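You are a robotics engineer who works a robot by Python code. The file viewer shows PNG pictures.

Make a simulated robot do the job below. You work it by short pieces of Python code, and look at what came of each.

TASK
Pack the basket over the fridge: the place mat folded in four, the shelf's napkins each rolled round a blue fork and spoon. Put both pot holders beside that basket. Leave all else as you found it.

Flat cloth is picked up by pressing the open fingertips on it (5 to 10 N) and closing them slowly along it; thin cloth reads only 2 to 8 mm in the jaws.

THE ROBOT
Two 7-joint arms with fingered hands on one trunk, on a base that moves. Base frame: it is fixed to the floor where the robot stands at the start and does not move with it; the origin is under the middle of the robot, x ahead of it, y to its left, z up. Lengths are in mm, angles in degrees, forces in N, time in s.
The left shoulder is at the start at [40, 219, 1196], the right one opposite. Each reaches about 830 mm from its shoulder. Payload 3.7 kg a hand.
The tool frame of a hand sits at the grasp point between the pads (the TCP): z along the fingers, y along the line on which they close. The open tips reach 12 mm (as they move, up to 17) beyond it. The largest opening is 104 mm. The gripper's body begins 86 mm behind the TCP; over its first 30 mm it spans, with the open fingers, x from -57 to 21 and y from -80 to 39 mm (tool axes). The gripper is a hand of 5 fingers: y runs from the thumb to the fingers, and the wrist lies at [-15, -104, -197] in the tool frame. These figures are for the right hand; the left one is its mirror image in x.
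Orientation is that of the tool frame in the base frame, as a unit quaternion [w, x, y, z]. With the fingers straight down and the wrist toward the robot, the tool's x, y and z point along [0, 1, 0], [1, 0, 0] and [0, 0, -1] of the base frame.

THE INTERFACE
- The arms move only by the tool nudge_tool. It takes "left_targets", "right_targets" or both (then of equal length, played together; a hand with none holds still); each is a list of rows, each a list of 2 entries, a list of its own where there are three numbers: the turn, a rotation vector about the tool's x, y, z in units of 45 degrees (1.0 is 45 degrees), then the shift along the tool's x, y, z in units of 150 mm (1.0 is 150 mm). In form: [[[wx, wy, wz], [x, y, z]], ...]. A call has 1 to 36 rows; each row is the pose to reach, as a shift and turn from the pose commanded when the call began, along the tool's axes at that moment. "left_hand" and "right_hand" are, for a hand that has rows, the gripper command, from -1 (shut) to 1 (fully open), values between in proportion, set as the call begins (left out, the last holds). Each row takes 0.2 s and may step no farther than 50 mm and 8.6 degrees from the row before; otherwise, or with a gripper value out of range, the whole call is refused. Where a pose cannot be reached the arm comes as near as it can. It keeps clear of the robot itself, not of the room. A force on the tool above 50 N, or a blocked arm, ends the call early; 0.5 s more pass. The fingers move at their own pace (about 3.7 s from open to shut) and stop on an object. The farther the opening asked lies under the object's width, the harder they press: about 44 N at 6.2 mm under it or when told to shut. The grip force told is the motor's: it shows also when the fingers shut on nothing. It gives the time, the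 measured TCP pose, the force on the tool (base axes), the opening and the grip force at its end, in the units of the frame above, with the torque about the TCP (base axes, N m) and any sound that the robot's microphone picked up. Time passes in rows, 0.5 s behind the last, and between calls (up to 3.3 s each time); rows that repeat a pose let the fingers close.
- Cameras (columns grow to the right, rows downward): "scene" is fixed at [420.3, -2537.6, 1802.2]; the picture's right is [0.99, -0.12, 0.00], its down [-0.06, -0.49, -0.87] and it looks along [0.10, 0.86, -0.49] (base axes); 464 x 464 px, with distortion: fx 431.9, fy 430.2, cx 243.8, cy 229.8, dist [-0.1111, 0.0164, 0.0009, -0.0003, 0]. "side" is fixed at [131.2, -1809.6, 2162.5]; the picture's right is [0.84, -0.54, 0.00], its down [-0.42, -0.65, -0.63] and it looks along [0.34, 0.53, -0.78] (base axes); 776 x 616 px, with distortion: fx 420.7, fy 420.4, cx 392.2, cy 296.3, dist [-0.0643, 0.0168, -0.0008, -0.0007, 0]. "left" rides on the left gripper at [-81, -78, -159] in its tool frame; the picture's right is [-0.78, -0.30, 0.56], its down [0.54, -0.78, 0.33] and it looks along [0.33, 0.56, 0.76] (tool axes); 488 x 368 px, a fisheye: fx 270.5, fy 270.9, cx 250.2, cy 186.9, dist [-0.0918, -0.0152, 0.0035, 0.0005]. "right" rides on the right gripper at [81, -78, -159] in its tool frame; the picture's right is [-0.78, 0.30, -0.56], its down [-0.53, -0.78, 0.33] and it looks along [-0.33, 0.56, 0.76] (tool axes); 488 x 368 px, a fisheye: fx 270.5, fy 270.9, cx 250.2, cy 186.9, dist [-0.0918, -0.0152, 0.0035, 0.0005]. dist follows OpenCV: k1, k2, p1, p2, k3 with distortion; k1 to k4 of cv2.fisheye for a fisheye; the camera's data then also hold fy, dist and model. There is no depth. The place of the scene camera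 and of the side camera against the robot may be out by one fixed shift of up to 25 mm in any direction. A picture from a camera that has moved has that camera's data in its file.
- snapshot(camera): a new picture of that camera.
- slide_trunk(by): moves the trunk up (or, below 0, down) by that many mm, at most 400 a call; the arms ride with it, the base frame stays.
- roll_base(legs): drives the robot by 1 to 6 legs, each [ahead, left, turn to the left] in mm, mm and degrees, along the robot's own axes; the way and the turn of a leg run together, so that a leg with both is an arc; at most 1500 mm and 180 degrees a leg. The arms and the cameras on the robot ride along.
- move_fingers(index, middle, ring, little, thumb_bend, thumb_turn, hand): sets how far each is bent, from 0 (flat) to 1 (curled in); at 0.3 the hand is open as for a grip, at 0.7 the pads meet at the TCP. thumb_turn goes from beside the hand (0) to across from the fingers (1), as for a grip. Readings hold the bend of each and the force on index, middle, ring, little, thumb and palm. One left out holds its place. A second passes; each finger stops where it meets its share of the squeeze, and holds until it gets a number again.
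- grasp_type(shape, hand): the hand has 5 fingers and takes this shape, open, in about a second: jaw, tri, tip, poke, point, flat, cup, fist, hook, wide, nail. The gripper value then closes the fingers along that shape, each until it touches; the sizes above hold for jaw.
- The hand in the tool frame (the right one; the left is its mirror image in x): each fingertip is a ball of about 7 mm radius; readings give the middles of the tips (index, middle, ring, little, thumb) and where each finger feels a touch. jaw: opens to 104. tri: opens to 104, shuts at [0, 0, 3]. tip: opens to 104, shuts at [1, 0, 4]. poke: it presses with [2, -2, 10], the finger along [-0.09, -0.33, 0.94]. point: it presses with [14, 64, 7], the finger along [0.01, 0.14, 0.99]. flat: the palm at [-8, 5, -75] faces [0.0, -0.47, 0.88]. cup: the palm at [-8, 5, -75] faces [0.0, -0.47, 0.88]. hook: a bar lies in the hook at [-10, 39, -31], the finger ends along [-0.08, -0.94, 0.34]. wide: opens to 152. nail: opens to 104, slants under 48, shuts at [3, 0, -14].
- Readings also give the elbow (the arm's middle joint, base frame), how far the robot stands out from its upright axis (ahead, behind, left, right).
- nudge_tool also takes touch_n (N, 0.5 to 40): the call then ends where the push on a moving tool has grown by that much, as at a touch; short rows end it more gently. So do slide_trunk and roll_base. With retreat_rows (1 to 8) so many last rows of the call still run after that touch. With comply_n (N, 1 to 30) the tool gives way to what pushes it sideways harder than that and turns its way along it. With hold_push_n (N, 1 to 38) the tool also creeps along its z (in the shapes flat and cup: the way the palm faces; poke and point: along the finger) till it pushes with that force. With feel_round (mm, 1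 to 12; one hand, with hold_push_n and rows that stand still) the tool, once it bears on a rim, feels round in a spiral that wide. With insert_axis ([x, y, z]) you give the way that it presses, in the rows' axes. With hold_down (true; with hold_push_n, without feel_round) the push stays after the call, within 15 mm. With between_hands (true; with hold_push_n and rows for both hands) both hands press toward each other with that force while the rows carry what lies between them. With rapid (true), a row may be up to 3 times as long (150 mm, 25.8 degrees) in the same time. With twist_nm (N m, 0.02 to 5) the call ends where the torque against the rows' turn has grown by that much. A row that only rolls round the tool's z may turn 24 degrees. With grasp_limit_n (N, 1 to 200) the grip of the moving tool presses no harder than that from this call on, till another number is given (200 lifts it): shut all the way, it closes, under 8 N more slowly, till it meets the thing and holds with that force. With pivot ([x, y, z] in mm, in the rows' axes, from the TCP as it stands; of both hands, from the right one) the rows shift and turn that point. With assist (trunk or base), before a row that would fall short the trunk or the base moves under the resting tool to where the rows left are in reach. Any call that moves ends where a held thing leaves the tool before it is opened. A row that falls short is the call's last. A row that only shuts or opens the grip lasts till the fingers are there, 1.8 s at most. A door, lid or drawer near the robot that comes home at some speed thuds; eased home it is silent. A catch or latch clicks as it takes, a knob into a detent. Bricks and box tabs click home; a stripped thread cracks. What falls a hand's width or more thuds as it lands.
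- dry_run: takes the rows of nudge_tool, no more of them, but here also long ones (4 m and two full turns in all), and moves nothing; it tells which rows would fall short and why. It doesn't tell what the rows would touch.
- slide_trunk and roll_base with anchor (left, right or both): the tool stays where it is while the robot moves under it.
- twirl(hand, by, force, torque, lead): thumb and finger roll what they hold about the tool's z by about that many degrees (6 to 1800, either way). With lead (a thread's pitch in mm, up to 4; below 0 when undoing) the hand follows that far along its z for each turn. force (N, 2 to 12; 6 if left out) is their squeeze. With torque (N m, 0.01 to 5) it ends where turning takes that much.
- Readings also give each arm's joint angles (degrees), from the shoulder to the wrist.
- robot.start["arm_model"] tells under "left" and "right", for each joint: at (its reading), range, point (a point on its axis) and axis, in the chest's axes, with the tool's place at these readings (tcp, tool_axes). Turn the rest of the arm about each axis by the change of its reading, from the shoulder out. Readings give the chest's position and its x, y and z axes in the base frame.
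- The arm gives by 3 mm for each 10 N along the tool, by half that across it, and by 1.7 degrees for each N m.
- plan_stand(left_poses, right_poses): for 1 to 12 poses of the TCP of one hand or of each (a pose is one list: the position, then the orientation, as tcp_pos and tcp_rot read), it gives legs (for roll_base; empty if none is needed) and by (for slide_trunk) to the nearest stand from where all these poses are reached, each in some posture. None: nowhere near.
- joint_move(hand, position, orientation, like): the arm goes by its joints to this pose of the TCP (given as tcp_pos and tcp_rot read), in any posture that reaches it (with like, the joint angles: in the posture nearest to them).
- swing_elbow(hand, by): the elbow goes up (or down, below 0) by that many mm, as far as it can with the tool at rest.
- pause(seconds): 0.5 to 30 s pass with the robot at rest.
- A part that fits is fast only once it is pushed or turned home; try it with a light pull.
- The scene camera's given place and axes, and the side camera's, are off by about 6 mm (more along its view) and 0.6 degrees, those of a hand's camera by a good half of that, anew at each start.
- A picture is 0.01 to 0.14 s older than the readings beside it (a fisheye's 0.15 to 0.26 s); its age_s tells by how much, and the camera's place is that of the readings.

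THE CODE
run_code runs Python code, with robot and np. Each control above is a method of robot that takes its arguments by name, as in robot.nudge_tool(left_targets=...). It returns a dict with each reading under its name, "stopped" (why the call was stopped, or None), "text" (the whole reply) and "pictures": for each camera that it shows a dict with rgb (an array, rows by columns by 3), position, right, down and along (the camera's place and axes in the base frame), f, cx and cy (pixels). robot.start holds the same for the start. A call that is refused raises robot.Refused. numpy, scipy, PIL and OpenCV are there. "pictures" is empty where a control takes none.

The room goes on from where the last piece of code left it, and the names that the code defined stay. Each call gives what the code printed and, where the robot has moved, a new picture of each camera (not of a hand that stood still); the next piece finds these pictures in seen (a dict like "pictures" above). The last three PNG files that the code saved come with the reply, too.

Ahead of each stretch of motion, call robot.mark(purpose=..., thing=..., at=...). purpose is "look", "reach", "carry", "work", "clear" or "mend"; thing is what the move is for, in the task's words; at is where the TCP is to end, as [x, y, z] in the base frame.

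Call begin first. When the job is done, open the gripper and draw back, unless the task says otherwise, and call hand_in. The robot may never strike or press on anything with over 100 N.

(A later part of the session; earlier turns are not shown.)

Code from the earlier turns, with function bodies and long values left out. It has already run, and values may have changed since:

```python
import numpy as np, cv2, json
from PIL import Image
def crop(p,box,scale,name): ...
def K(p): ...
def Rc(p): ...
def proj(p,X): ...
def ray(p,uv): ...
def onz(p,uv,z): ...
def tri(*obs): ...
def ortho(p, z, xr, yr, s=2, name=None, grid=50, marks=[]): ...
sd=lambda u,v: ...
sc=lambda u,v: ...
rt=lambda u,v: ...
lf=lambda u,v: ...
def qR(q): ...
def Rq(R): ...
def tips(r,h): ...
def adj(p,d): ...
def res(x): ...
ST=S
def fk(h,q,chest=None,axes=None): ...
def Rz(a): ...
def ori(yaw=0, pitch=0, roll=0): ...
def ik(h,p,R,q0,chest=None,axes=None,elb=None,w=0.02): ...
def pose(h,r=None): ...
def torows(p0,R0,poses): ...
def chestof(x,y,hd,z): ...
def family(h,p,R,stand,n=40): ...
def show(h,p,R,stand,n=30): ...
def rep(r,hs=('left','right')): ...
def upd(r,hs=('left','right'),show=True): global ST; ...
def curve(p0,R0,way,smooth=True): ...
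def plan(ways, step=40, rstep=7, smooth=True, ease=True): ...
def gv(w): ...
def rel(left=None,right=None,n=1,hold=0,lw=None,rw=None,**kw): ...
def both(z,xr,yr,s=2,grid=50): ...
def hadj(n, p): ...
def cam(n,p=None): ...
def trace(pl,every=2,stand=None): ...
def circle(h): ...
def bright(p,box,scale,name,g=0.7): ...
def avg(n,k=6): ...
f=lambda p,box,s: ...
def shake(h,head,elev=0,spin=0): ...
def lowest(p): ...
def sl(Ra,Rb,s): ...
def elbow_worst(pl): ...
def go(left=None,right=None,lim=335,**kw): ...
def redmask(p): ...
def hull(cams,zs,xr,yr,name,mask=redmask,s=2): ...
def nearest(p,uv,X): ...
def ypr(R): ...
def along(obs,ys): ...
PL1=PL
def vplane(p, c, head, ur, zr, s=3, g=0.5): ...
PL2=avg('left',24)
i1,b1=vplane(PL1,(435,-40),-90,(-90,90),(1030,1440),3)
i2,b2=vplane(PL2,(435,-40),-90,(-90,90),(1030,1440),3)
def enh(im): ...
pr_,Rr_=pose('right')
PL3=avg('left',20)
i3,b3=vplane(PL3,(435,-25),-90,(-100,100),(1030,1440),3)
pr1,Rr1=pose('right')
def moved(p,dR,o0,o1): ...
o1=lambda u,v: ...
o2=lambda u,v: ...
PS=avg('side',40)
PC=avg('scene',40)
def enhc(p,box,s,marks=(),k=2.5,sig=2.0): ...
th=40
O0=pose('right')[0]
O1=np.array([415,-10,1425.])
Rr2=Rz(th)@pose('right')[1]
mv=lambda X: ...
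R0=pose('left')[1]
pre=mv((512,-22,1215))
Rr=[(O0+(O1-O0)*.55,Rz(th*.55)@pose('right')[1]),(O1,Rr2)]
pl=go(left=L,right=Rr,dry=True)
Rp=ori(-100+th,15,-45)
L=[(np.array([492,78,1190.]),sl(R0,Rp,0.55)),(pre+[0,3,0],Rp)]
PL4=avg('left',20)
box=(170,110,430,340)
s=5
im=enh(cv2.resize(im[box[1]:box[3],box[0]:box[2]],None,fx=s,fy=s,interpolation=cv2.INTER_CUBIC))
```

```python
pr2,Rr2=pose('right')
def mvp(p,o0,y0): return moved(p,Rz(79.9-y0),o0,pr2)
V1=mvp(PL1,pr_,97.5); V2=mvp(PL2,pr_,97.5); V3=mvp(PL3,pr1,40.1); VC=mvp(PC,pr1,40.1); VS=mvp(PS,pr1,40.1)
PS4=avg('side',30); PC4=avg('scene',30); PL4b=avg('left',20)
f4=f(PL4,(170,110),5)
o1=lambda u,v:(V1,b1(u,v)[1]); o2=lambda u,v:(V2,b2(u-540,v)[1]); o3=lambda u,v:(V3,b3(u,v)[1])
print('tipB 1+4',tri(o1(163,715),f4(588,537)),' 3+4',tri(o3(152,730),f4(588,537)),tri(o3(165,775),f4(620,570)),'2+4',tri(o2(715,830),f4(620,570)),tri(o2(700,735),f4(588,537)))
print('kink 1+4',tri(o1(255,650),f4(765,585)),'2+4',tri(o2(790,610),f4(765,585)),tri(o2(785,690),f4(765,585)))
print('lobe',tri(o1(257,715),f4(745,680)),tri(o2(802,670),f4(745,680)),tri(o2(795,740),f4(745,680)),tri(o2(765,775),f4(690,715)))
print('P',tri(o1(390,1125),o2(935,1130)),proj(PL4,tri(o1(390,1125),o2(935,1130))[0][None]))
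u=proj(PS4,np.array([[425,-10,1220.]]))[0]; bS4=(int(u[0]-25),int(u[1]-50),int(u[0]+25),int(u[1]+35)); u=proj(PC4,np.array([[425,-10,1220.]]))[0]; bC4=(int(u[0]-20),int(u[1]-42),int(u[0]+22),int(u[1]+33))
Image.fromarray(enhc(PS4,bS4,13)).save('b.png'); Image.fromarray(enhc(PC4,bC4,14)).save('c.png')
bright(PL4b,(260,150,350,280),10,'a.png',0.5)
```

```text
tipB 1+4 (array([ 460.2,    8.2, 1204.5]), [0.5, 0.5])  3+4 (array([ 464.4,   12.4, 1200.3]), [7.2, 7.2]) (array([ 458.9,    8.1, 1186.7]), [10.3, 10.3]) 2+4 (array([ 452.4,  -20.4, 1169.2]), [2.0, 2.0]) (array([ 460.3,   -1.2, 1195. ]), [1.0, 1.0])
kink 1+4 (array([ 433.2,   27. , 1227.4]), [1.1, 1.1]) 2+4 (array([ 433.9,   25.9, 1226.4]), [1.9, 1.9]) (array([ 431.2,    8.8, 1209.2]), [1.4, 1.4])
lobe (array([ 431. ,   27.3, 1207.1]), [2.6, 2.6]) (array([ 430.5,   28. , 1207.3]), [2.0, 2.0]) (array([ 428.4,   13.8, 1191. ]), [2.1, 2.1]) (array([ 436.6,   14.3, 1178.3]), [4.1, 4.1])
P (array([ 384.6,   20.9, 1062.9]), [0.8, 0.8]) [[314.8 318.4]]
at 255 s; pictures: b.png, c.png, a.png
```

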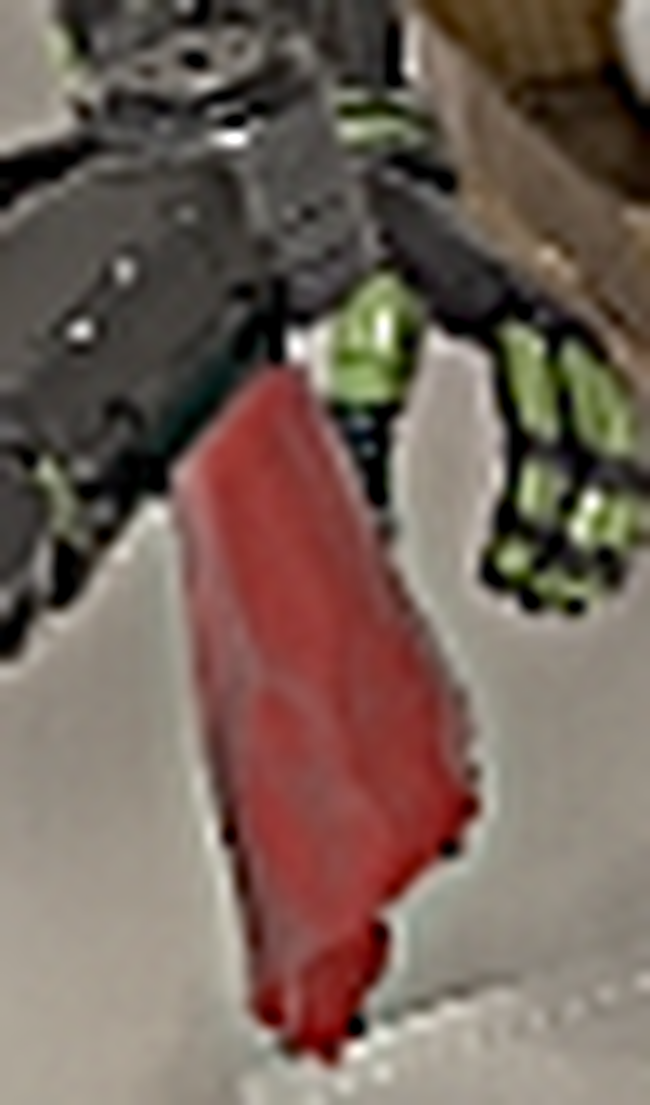

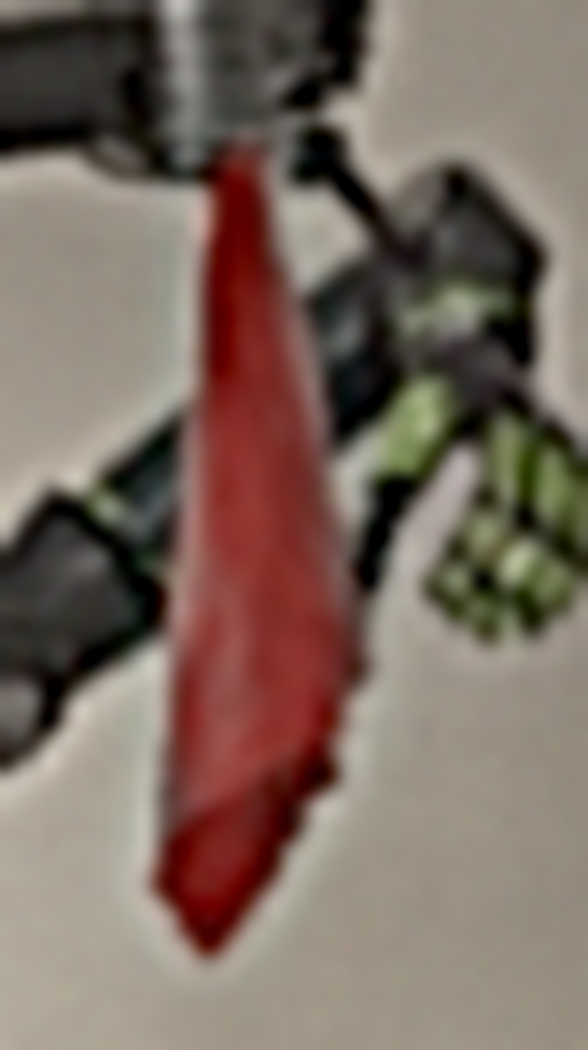

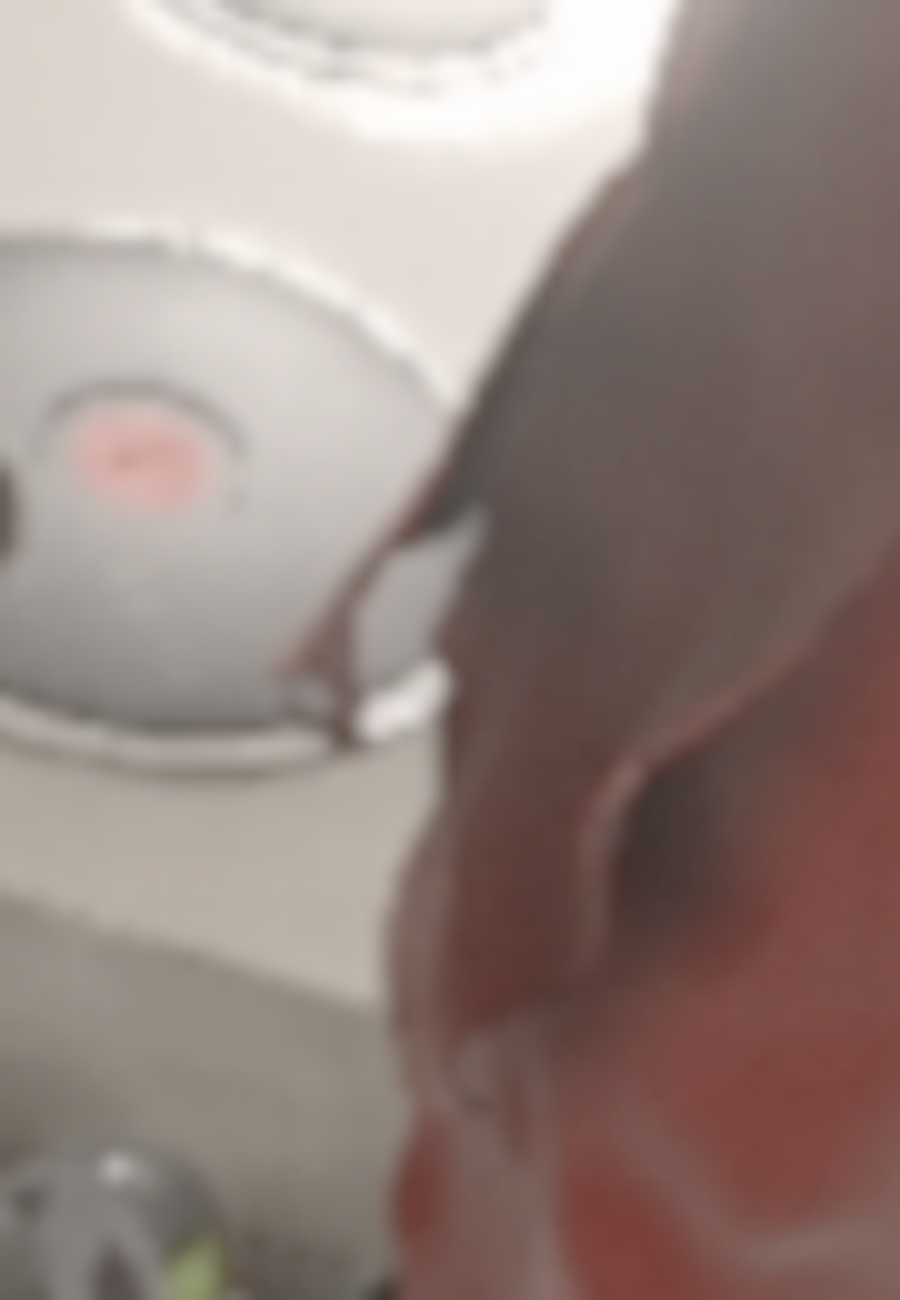

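```python
tp=tips(ST,'left')
print('thumb,index in crop',((proj(PL4,tp[[4,0]])-[170,110]+.5)*5).round())
fc=f(PC4,bC4,14); fs=f(PS4,bS4,13)
print(tri(f4(588,537),fc(365,675)),tri(f4(620,570),fc(335,780)),tri(f4(588,537),fs(475,800)),tri(f4(620,570),fs(475,800)),tri(f4(620,570),fs(452,848)))
for uv in((588,537),(620,570),(625,500),(660,520),(675,520),(660,640)):
    p,u=f4(*uv); r=ray(p,u)[0]; print(uv,[ (p['position']+r*(y-p['position'][1])/r[1]).round(1) for y in(40,20,0,-20)])
```

```text
thumb,index in crop [[493. 819.]
 [400. 458.]]
(array([ 458.2,   -6.4, 1189.7]), [3.4, 3.4]) (array([ 447.3,  -36. , 1153.3]), [7.4, 7.4]) (array([ 457. ,  -24.6, 1169.8]), [5.9, 5.9]) (array([ 453. ,  -22. , 1167.8]), [1.4, 1.4]) (array([ 446.4,  -29.5, 1158.3]), [8.2, 8.2])
(588, 537) [array([ 458.6,   40. , 1237.3]), array([ 459.9,   20. , 1216.9]), array([ 461.2,    0. , 1196.4]), array([ 462.5,  -20. , 1176. ])]
(620, 570) [array([ 453. ,   40. , 1233.3]), array([ 453.5,   20. , 1212.3]), array([ 453.9,    0. , 1191.3]), array([ 454.3,  -20. , 1170.3])]
(625, 500) [array([ 455.4,   40. , 1246. ]), array([ 456.2,   20. , 1227. ]), array([ 457. ,    0. , 1207.9]), array([ 457.8,  -20. , 1188.9])]
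(660, 520) [array([ 450.2,   40. , 1244.7]), array([ 450.2,   20. , 1225.5]), array([ 450.2,    0. , 1206.3]), array([ 450.2,  -20. , 1187. ])]
(675, 520) [array([ 448.4,   40. , 1245.6]), array([ 448.1,   20. , 1226.5]), array([ 447.7,    0. , 1207.4]), array([ 447.4,  -20. , 1188.4])]
(660, 640) [array([ 444.2,   40. , 1222.5]), array([ 443.3,   20. , 1199.8]), array([ 442.3,    0. , 1177.1]), array([ 441.3,  -20. , 1154.4])]
at 255 s; pictures: none, as the robot has not moved
```

```python
R=pose('left')[1]; off=R@np.array([0,22,-3.])
L=[(np.array([454,35,1207.])+off,R),(np.array([453,8,1202.])+off,R),(np.array([451.5,-17,1197.])+off,R)]
robot.mark(purpose='reach',thing='red napkin side corner',at=list(L[-1][0]))
go(left=L,step=12,hold=2,lw=30)
PL5=avg('left',10); print(tips(ST,'left').round())
bright(PL5,(190,150,380,330),6,'a.png',0.5)
```

```text
t 257.4 stopped: None
  left [ 465.7  -31.6 1202.6] ypr [-49.2  10.4 -45.7] F [-0.2, 0.5, 0.0] w 28.7 g 0.1 ff [0.0, 0.1, 0.0, 0.0, 0.0, 0.0] 
      q [ 65.  29. -21.  78. 104. -95.   7.] elb [275.1, 213.1, 1123.1]
  base [-30.5, -155.7, 0.2] chest z 1224.1 ["left joints allow a turn about the tool's z of: [60.0, -140.0]", 'stops so far: 1']
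[[ 474.  -52. 1208.]
 [ 484.  -46. 1196.]
 [ 497.  -38. 1187.]
 [ 514.  -28. 1185.]
 [ 449.  -16. 1196.]]
at 258 s; pictures: scene, left, side, a.png
```

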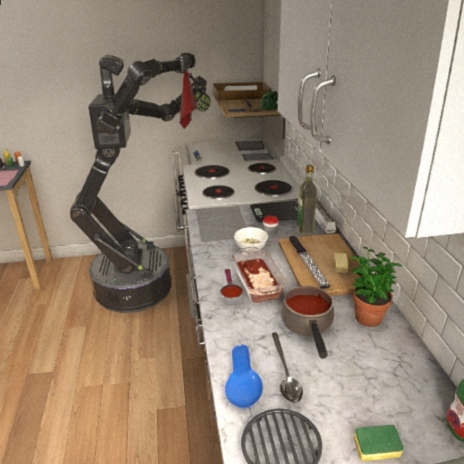

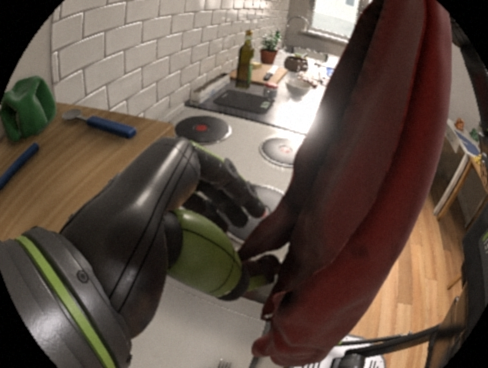

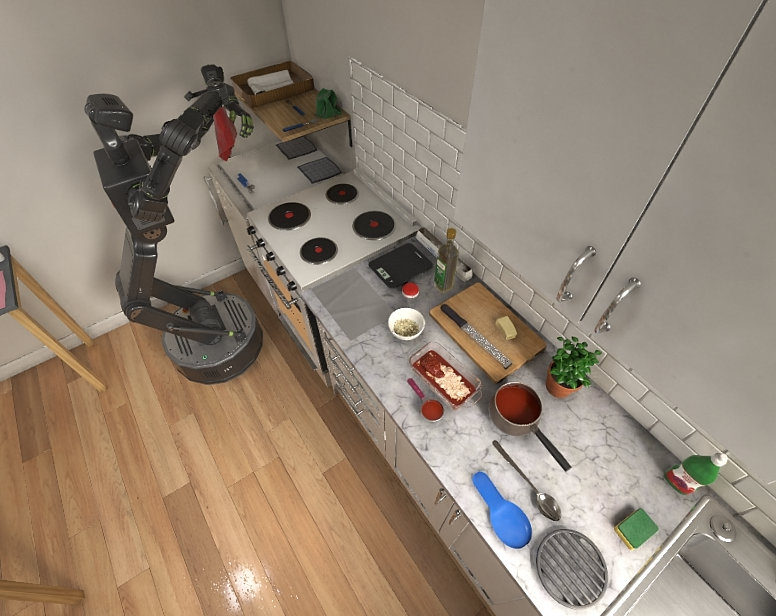

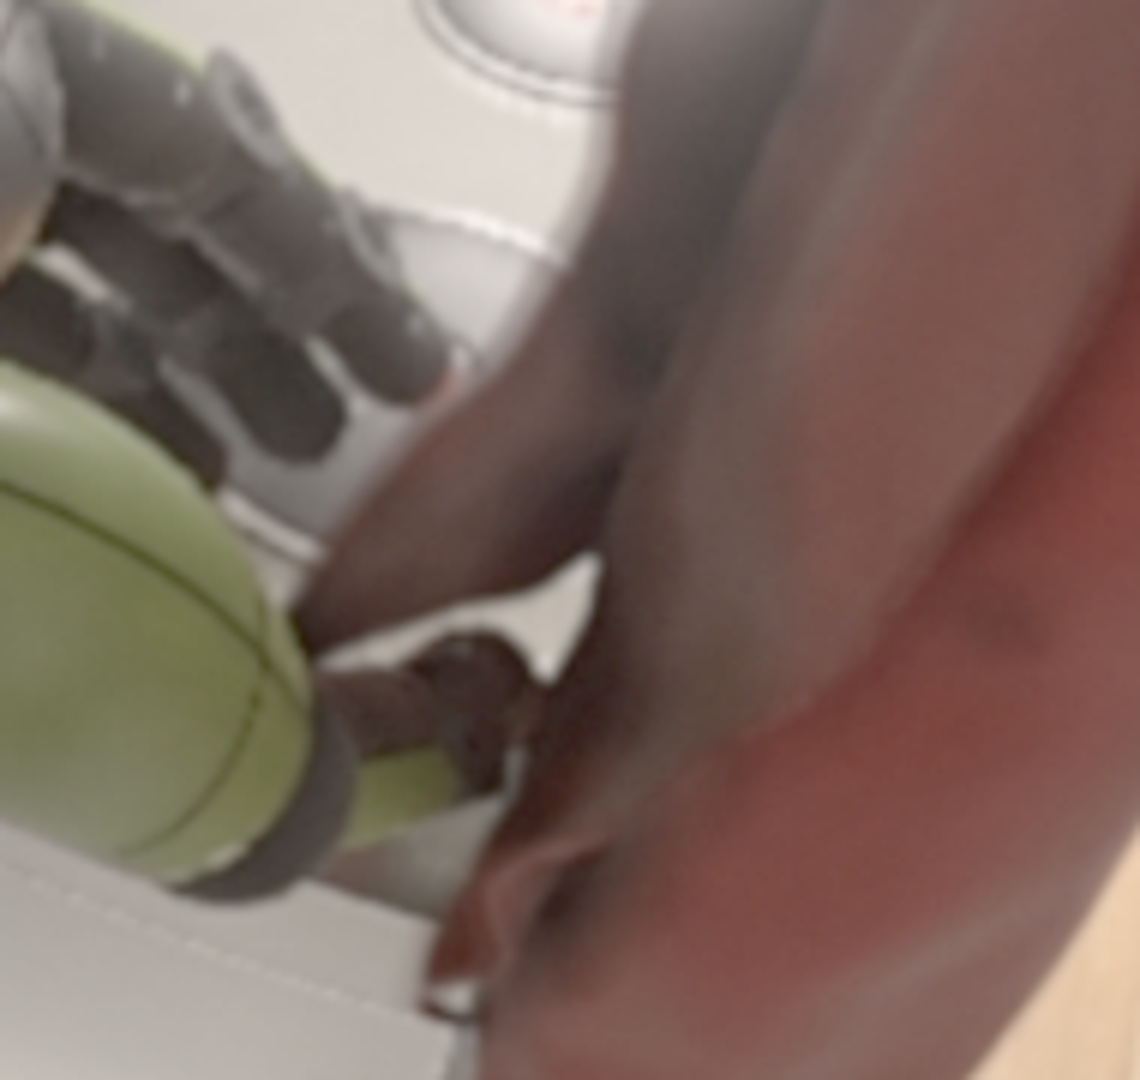

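```python
rel(left=(0,0,-3),n=2,hold=6,lw=0)
PL5=avg('left',10); print(tips(ST,'left').round())
bright(PL5,(190,150,380,330),6,'a.png',0.5)
```

```text
t 260.6 stopped: None
  left [ 466.   -31.3 1200.3] ypr [-49.2  10.4 -45.7] F [-0.1, 0.3, 0.4] w 0.0 g 43.9 ff [0.0, 0.1, 0.2, 0.0, 0.0, 0.0] 
      q [ 65.  29. -21.  78. 104. -95.   7.] elb [275.2, 214.0, 1122.1]
  base [-30.5, -155.7, 0.2] chest z 1224.1 ["left joints allow a turn about the tool's z of: [60.0, -140.0]", 'stops so far: 1']
[[ 463.  -39. 1203.]
 [ 469.  -26. 1192.]
 [ 483.  -21. 1181.]
 [ 499.  -10. 1179.]
 [ 462.  -29. 1197.]]
at 261 s; pictures: scene, left, side, a.png
```

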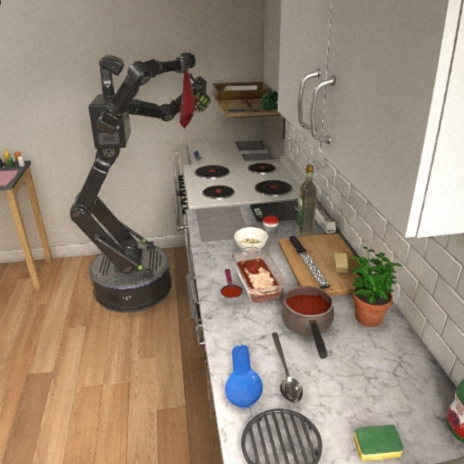

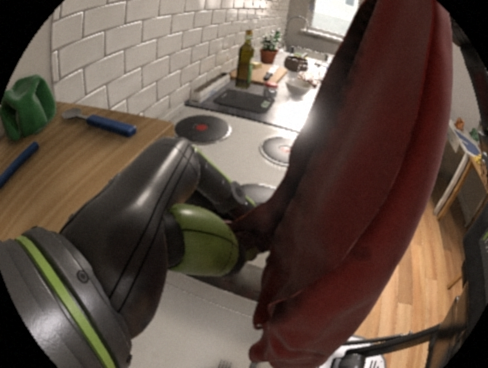

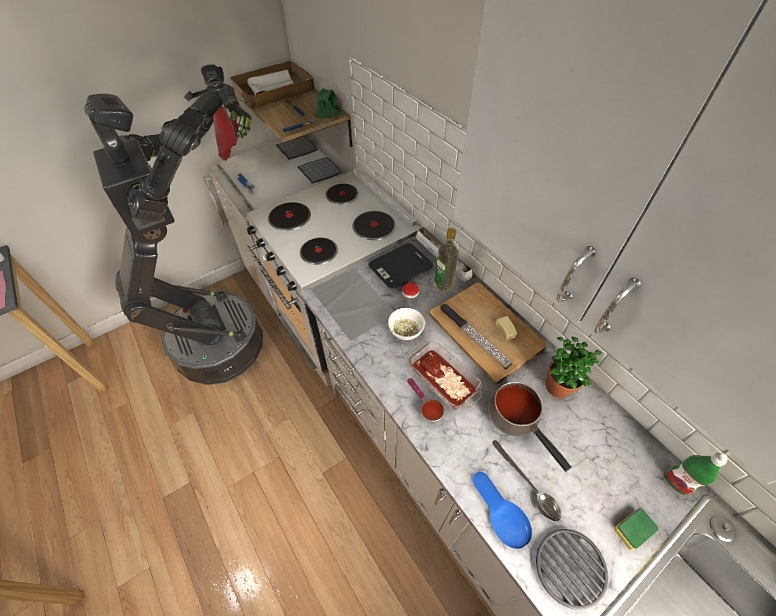

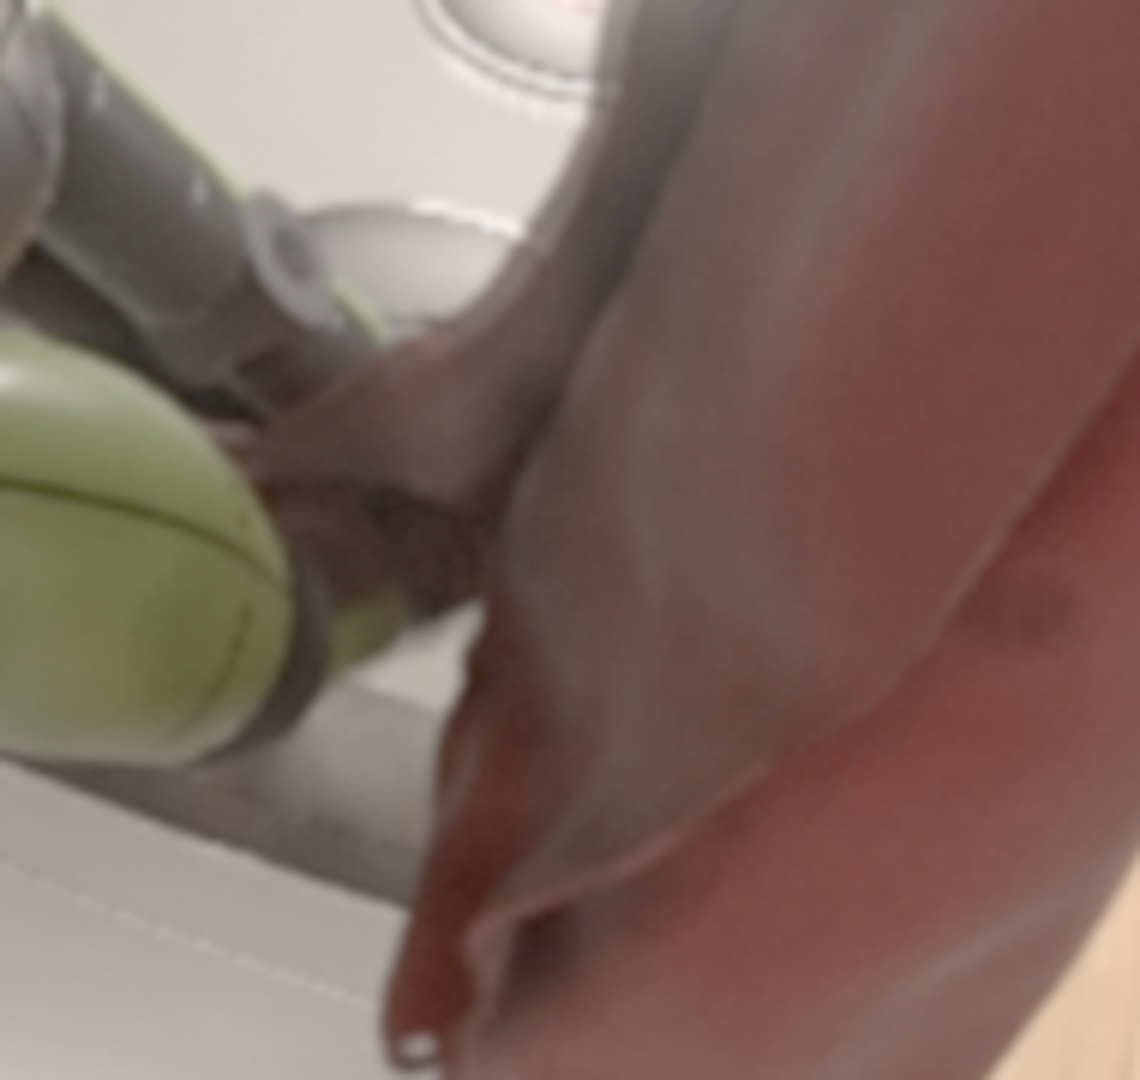

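```python
pl_,Rl_=pose('left'); pr_,Rr_=pose('right')
pR=np.array([480,-18,1200.]); RR=ori(58,28); RL=ori(-28,28)
L=[];Rr=[]
for s in(0.33,0.66,1):
    pr=pr_+(pR-pr_)*s
    d0=pl_-pr_; d1=np.array([-12,226,0.])
    d=d0+(d1-d0)*s; d[0]+=25*np.sin(np.pi*s); d*= (226)/np.linalg.norm(d)
    L.append((pr+d,sl(Rl_,RL,s))); Rr.append((pr,sl(Rr_,RR,s)))
pl=go(left=L,right=Rr,dry=True,step=30); trace(pl,3); print(elbow_worst(pl))
```

```text
12 rows: every row is in reach
l [ 472.  -21. 1191.] [ 64.  30. -21.  78. 103. -95.   4.] 0.0 E [ 273.  219. 1119.] W [ 498.  172. 1301.]
l [ 503.   50. 1153.] [ 59.  38. -19.  78.  97. -91.  -7.] 0.0 E [ 243.  255. 1111.] W [ 481.  232. 1281.]
l [ 504.  137. 1159.] [ 55.  48. -13.  83.  95. -88. -13.] 0.0 E [ 202.  298. 1116.] W [ 434.  299. 1297.]
l [ 490.  198. 1184.] [ 45.  58.  -2.  95.  90. -79. -13.] 0.0 E [ 148.  333. 1117.] W [ 362.  323. 1318.]
l [ 468.  208. 1200.] [ 34.  61.   9. 107.  84. -74.  -8.] 0.0 E [ 116.  344. 1110.] W [ 312.  308. 1325.]
r [ 418.  -11. 1417.] [ 145.   17. -123.   86. -131.  -28.  -89.] 0.0 E [ 202. -449. 1470.] W [ 394. -227. 1468.]
r [ 433.  -13. 1363.] [ 143.   17. -125.   91. -131.  -21.  -91.] 0.0 E [ 208. -447. 1466.] W [ 392. -221. 1434.]
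r [ 448.  -14. 1311.] [ 142.   15. -126.   94. -130.  -13.  -92.] 0.0 E [ 217. -440. 1461.] W [ 390. -211. 1400.]
r [ 468.  -17. 1242.] [ 138.   12. -127.   96. -130.   -3.  -93.] 0.0 E [ 235. -424. 1448.] W [ 392. -194. 1354.]
r [ 480.  -18. 1200.] [ 134.   10. -128.   96. -130.    2.  -93.] 0.0 E [ 249. -413. 1435.] W [ 395. -183. 1325.]
361.33627969687353
at 261 s; pictures: scene, side
```

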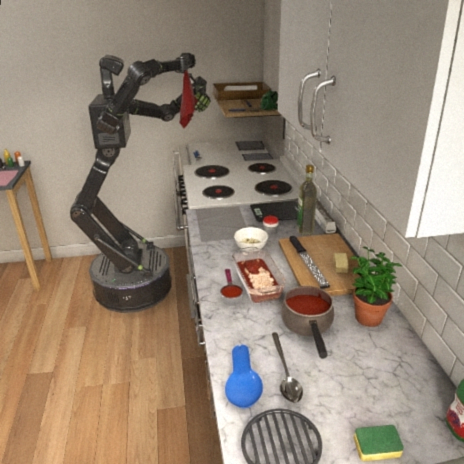

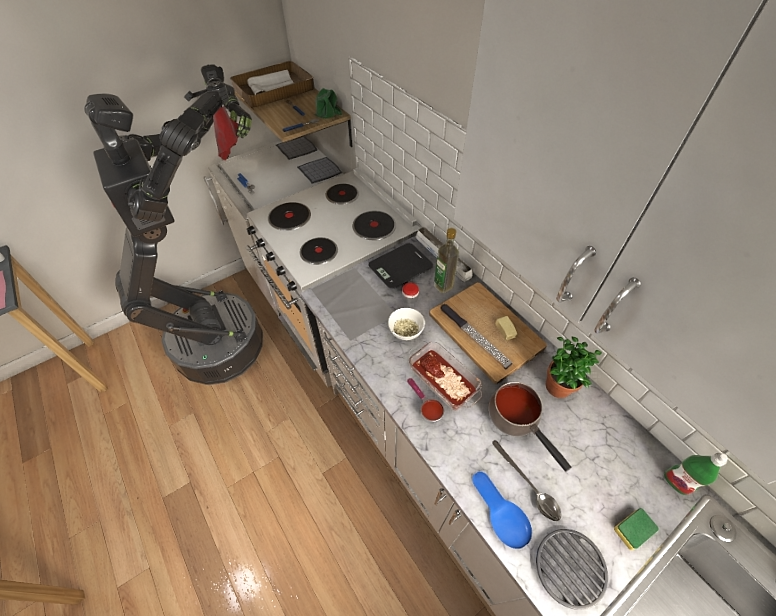

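```python
pR=np.array([495,-75,1200.]); RR=ori(58,28); RL=ori(-22,35)
L=[];Rr=[]
for s in(0.33,0.66,1):
    pr=pr_+(pR-pr_)*s
    d0=pl_-pr_; d1=np.array([-12,226,0.])
    d=d0+(d1-d0)*s; d*= (226)/np.linalg.norm(d)
    L.append((pr+d,sl(Rl_,RL,s))); Rr.append((pr,sl(Rr_,RR,s)))
pl=go(left=L,right=Rr,dry=True,step=30); trace(pl,3); print(elbow_worst(pl))
```

```text
12 rows: every row is in reach
l [ 469.  -23. 1190.] [ 63.  31. -21.  79. 103. -94.   5.] 0.0 E [ 270.  221. 1115.] W [ 493.  171. 1299.]
l [ 482.   45. 1145.] [ 52.  41. -15.  90.  96. -86.  -2.] 0.0 E [ 218.  270. 1090.] W [ 444.  225. 1272.]
l [ 481.  127. 1159.] [ 44.  51.  -5.  97.  93. -80.  -6.] 0.0 E [ 168.  311. 1094.] W [ 386.  282. 1289.]
l [ 482.  150. 1186.] [ 35.  56.   3. 111.  79. -70.   1.] 0.0 E [ 134.  328. 1090.] W [ 327.  263. 1301.]
l [ 483.  151. 1200.] [ 33.  56.   5. 119.  68. -67.   7.] 0.0 E [ 128.  328. 1085.] W [ 304.  239. 1302.]
r [ 418.  -13. 1417.] [ 145.   17. -123.   86. -131.  -28.  -89.] 0.0 E [ 202. -451. 1470.] W [ 395. -229. 1468.]
r [ 440.  -30. 1356.] [ 144.   18. -127.   92. -132.  -22.  -90.] 0.0 E [ 205. -457. 1465.] W [ 396. -237. 1429.]
r [ 459.  -46. 1301.] [ 142.   18. -129.   96. -132.  -16.  -92.] 0.0 E [ 213. -458. 1458.] W [ 399. -241. 1393.]
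r [ 483.  -65. 1234.] [ 139.   17. -132.   98. -132.   -8.  -94.] 0.0 E [ 228. -454. 1446.] W [ 405. -241. 1349.]
r [ 495.  -75. 1200.] [ 136.   17. -133.   99. -133.   -4.  -95.] 0.0 E [ 238. -450. 1437.] W [ 410. -240. 1325.]
341.5514623945903
at 261 s; pictures: scene, side
```

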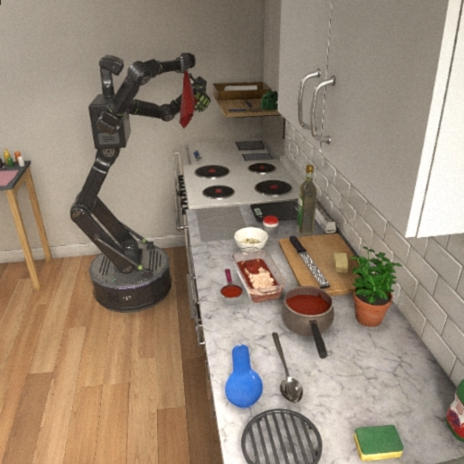

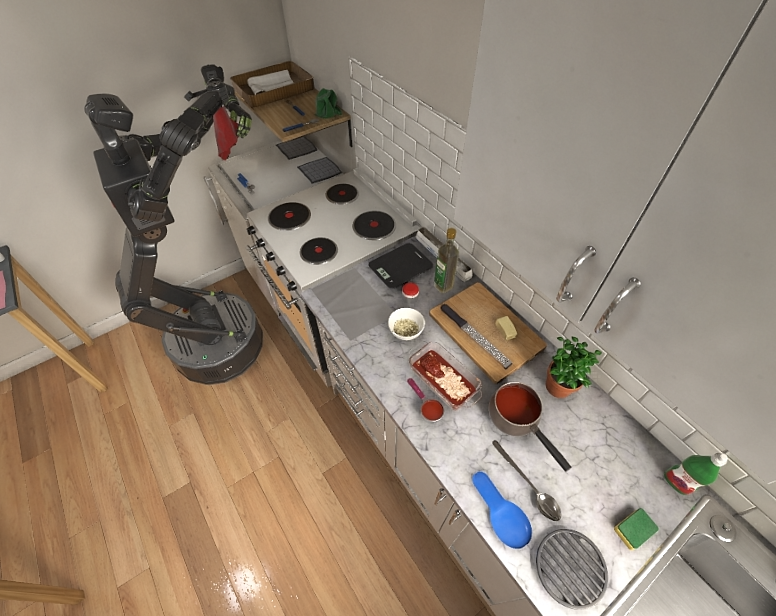

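```python
robot.mark(purpose='work',thing='red napkin',at=[483,151,1200])
go(left=L[:2],right=Rr[:2],step=30)
circle('left')
```

```text
t 263.9 stopped: None
  left [ 481.5  145.2 1169.1] ypr [-29.5  24.3 -15.1] F [-0.3, 0.0, 0.2] w 0.0 g 43.7 ff [0.0, 0.1, 0.0, 0.0, 0.0, 0.0] 
      q [ 41.  54.  -2. 101.  90. -77.  -5.] elb [150.9, 320.9, 1097.9]
  right [ 467.7  -51.9 1276.6] ypr [65.1 35.3  0.9] F [0.1, 0.3, -0.4] w 0.0 g 43.9 ff [0.0, 0.0, 0.0, 0.1, 0.0, 0.1] 
      q [ 141.   18. -130.   97. -133.  -12.  -92.] elb [216.1, -461.0, 1454.1]
  base [-30.5, -155.7, 0.2] chest z 1224.2 ["left joints allow a turn about the tool's z of: [150.0, -200.0]", "right joints allow a turn about the tool's z of: [200.0, -120.0]", 'stops so far: 1']
-60 [ 275.  142. 1058.] [  54.   12.   32.  101.   49. -121.  -21.]
-50 [ 256.  175. 1049.] [  51.   18.   27.  101.   58. -115.  -16.]
-40 [ 236.  207. 1045.] [  47.   25.   21.  101.   65. -108.  -12.]
-30 [ 215.  240. 1049.] [  45.   32.   16.  101.   72. -100.   -9.]
-20 [ 193.  270. 1059.] [ 43.  40.  10. 101.  78. -92.  -7.]
-10 [ 172.  298. 1075.] [ 41.  47.   5. 101.  84. -85.  -5.]
0 [ 151.  323. 1097.] [ 41.  54.  -2. 101.  90. -77.  -5.]
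10 [ 133.  344. 1124.] [ 42.  62. -10. 101.  96. -69.  -5.]
20 [ 116.  359. 1155.] [ 47.  69. -21. 101. 103. -61.  -7.]
30 [ 102.  370. 1190.] [ 59.  75. -39. 101. 110. -53. -10.]
40 [  91.  375. 1227.] [ 88.  80. -74. 101. 119. -46. -14.]
50 [  84.  374. 1265.] [ 128.   79. -120.  101.  130.  -39.  -21.]
60 [  80.  367. 1303.] [ 150.   73. -148.  101.  144.  -34.  -31.]
at 264 s; pictures: scene, right, left, side
```

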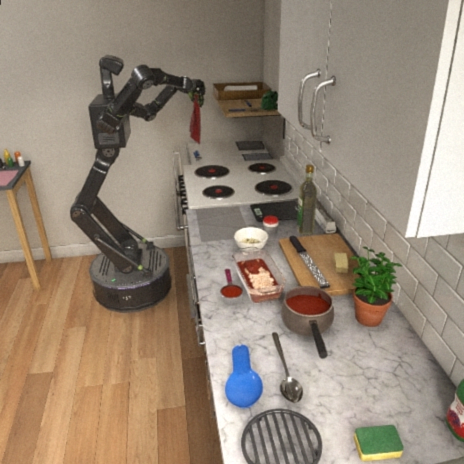

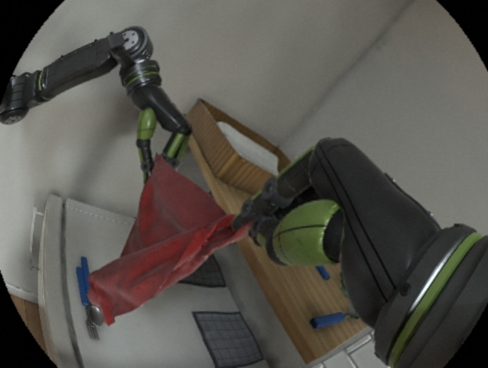

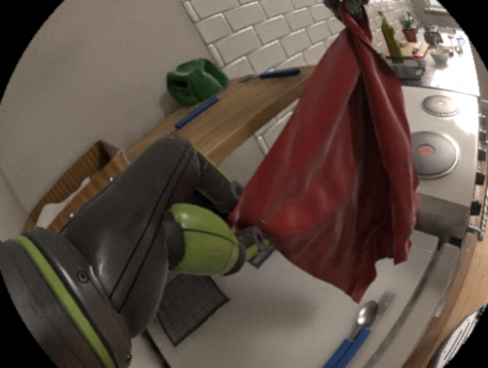

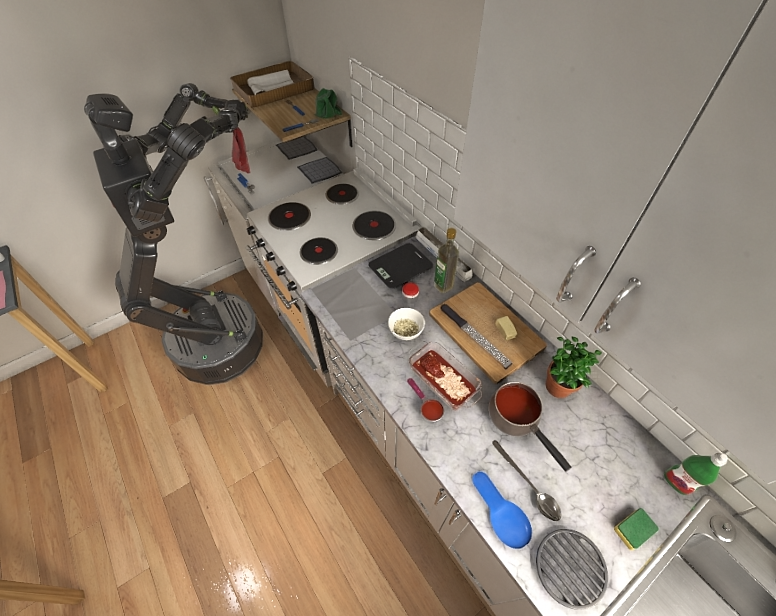

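```python
upd(robot.swing_elbow(hand='left',by=-30),('left',))
Lf=[(np.array([490,172,1185.]),ori(-18,35))]; Rf=[(np.array([505,-55,1185.]),ori(55,28))]
pl=go(left=Lf,right=Rf,dry=True,step=30); trace(pl,2); print(elbow_worst(pl))
if elbow_worst(pl)<330: go(left=Lf,right=Rf,step=30,hold=2)
```

```text
t 267.9 stopped: None
  left [ 481.7  145.  1168.5] ypr [-29.7  24.2 -15.3] F [-0.2, -0.1, 0.2] w 0.0 g 44.5 ff [0.0, 0.0, 0.1, 0.0, 0.0, 0.0] 
      q [ 41.  44.   7. 101.  82. -88.  -6.] elb [179.0, 286.0, 1067.9]
  base [-30.5, -155.7, 0.2] chest z 1224.8 ['stops so far: 1']
5 rows: every row is in reach
l [ 483.  148. 1171.] [ 40.  44.   8. 103.  79. -86.  -5.] 0.0 E [ 176.  288. 1065.] W [ 356.  284. 1296.]
l [ 487.  162. 1179.] [ 35.  44.  11. 112.  69. -81.  -2.] 0.0 E [ 160.  289. 1052.] W [ 325.  265. 1293.]
l [ 490.  172. 1185.] [ 31.  43.  13. 118.  59. -77.   1.] 0.0 E [ 150.  287. 1041.] W [ 306.  248. 1287.]
r [ 473.  -53. 1265.] [ 140.   18. -130.   97. -133.  -11.  -93.] 0.0 E [ 223. -456. 1450.] W [ 402. -238. 1369.]
r [ 491.  -54. 1219.] [ 135.   16. -129.   97. -133.   -3.  -94.] 0.0 E [ 242. -448. 1435.] W [ 407. -226. 1336.]
r [ 505.  -55. 1185.] [ 131.   15. -129.   97. -134.    3.  -94.] 0.0 E [ 257. -439. 1421.] W [ 411. -215. 1310.]
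293.6465030457155
t 270.3 stopped: None
  left [ 489.9  172.2 1185.5] ypr [-18.   35.2   0.3] F [0.2, -1.4, 0.2] w 0.0 g 44.5 ff [0.0, 0.0, 0.0, 0.0, 0.0, 0.1] 
      q [ 31.  45.  13. 119.  60. -76.   2.] elb [145.0, 290.1, 1044.1]
  right [ 504.6  -54.2 1185.1] ypr [55.1 27.9  0. ] F [0.2, 1.5, 0.1] w 0.0 g 43.7 ff [0.0, 0.1, 0.0, 0.0, 0.1, 0.1] 
      q [ 132.   15. -129.   97. -133.    4.  -95.] elb [254.1, -440.9, 1422.1]
  base [-30.5, -155.7, 0.2] chest z 1225.0 ["left joints allow a turn about the tool's z of: [190.0, -70.0]", "right joints allow a turn about the tool's z of: [180.0, -100.0]", 'stops so far: 1']
at 270 s; pictures: scene, right, left, side
```

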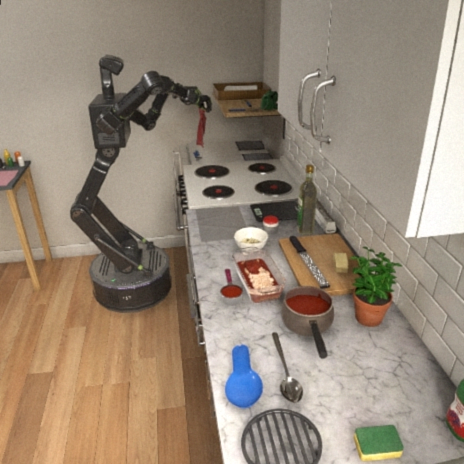

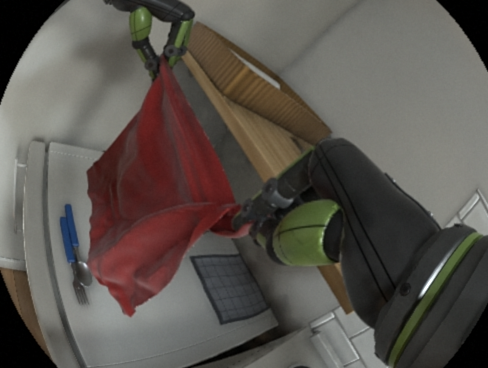

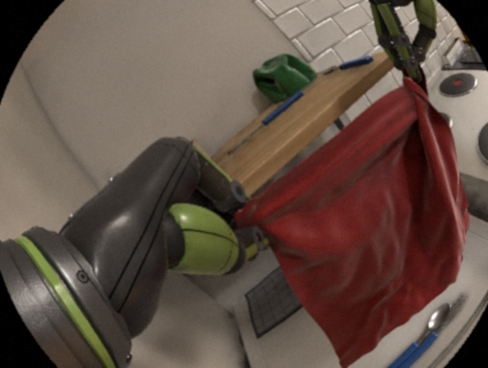

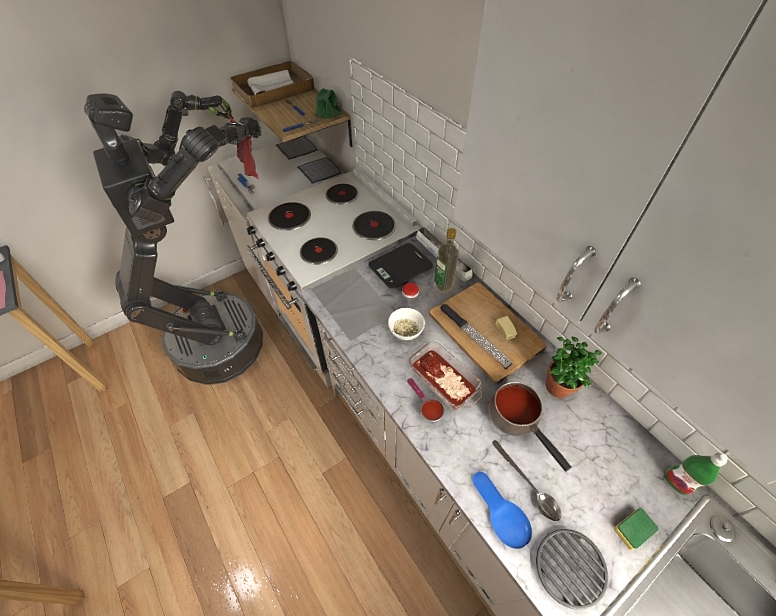

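```python
PL=avg('left',8); PR=avg('right',8)
bright(PL,(220,40,488,368),3.5,'a.png',0.6); bright(PR,(50,30,300,340),3.5,'b.png',0.6)
```

```text
at 271 s; pictures: a.png, b.png
```

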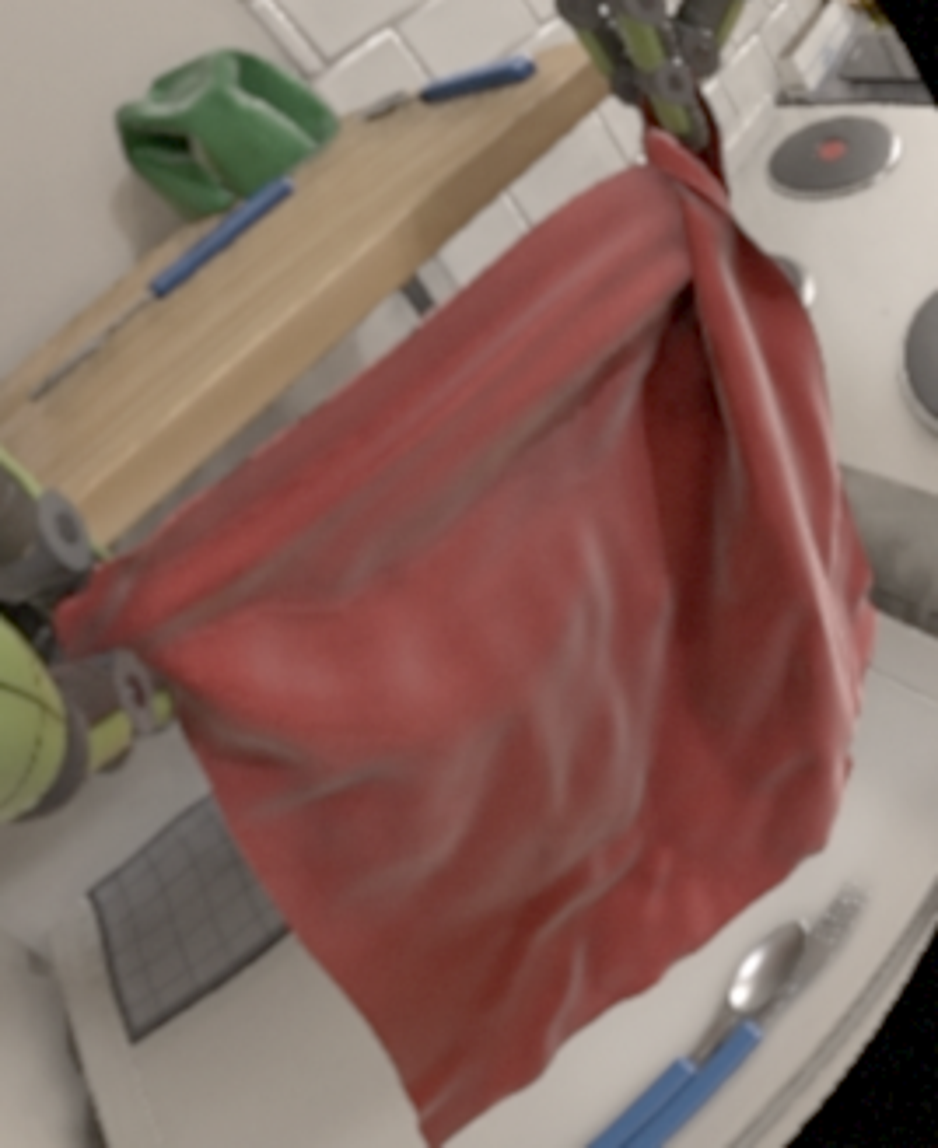

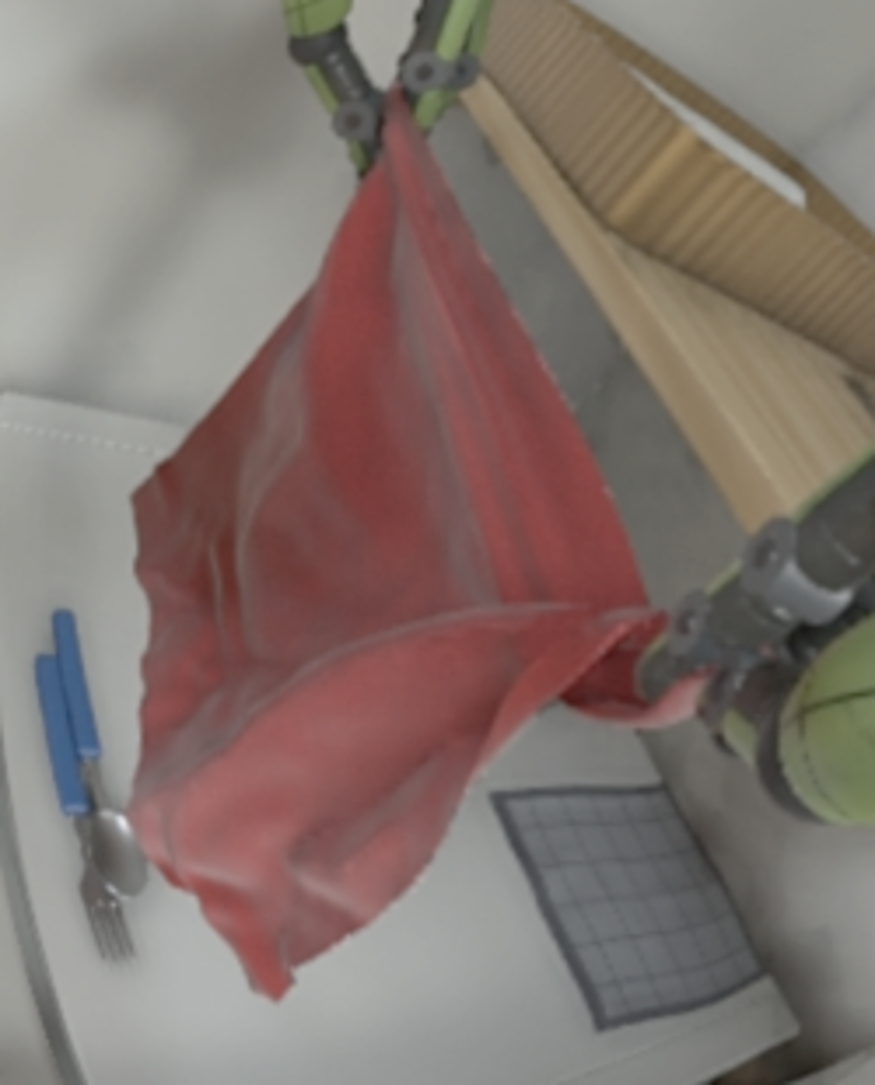

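```python
fl=f(PL,(220,40),3.5); fr=f(PR,(50,30),3.5)
print('P',tri(fl(432,1150),fr(133,495)),'pleat',tri(fl(830,845),fr(135,825)),'mid',tri(fl(655,985),fr(143,690)))
print('A at z930',onz(*fr(280,998),930),onz(*fr(280,998),950))
print('fork tip',onz(*fr(115,958),855),'spoon handle end',onz(*fr(63,612),860),'fork handle end',onz(*fr(45,657),860),'fork handle start',onz(*fr(75,812),860),'spoon h start',onz(*fr(90,755),860))
PC=avg('scene',16); u=proj(PC,np.array([[500,50,1050.]]))[0]; bC=(int(u[0]-25),int(u[1]-35),int(u[0]+25),int(u[1]+35)); Image.fromarray(enhc(PC,bC,12)).save('a.png')
PS=avg('side',16); u=proj(PS,np.array([[500,50,1050.]]))[0]; bS=(int(u[0]-35),int(u[1]-40),int(u[0]+35),int(u[1]+40)); Image.fromarray(enhc(PS,bS,11)).save('b.png')
```

```text
P (array([468.6, 209.4, 967.3]), [0.5, 0.5]) pleat (array([449.4,  33.2, 962.9]), [0.7, 0.7]) mid (array([473.7, 111.2, 945.1]), [2.4, 2.4])
A at z930 [507.5 -31.9 930. ] [499.  -37.2 950. ]
fork tip [450.8  11.8 855. ] spoon handle end [449.5 215.8 860. ] fork handle end [435.4 182.7 860. ] fork handle start [444.3  88.9 860. ] spoon h start [459.1 123.4 860. ]
at 271 s; pictures: a.png, b.png
```

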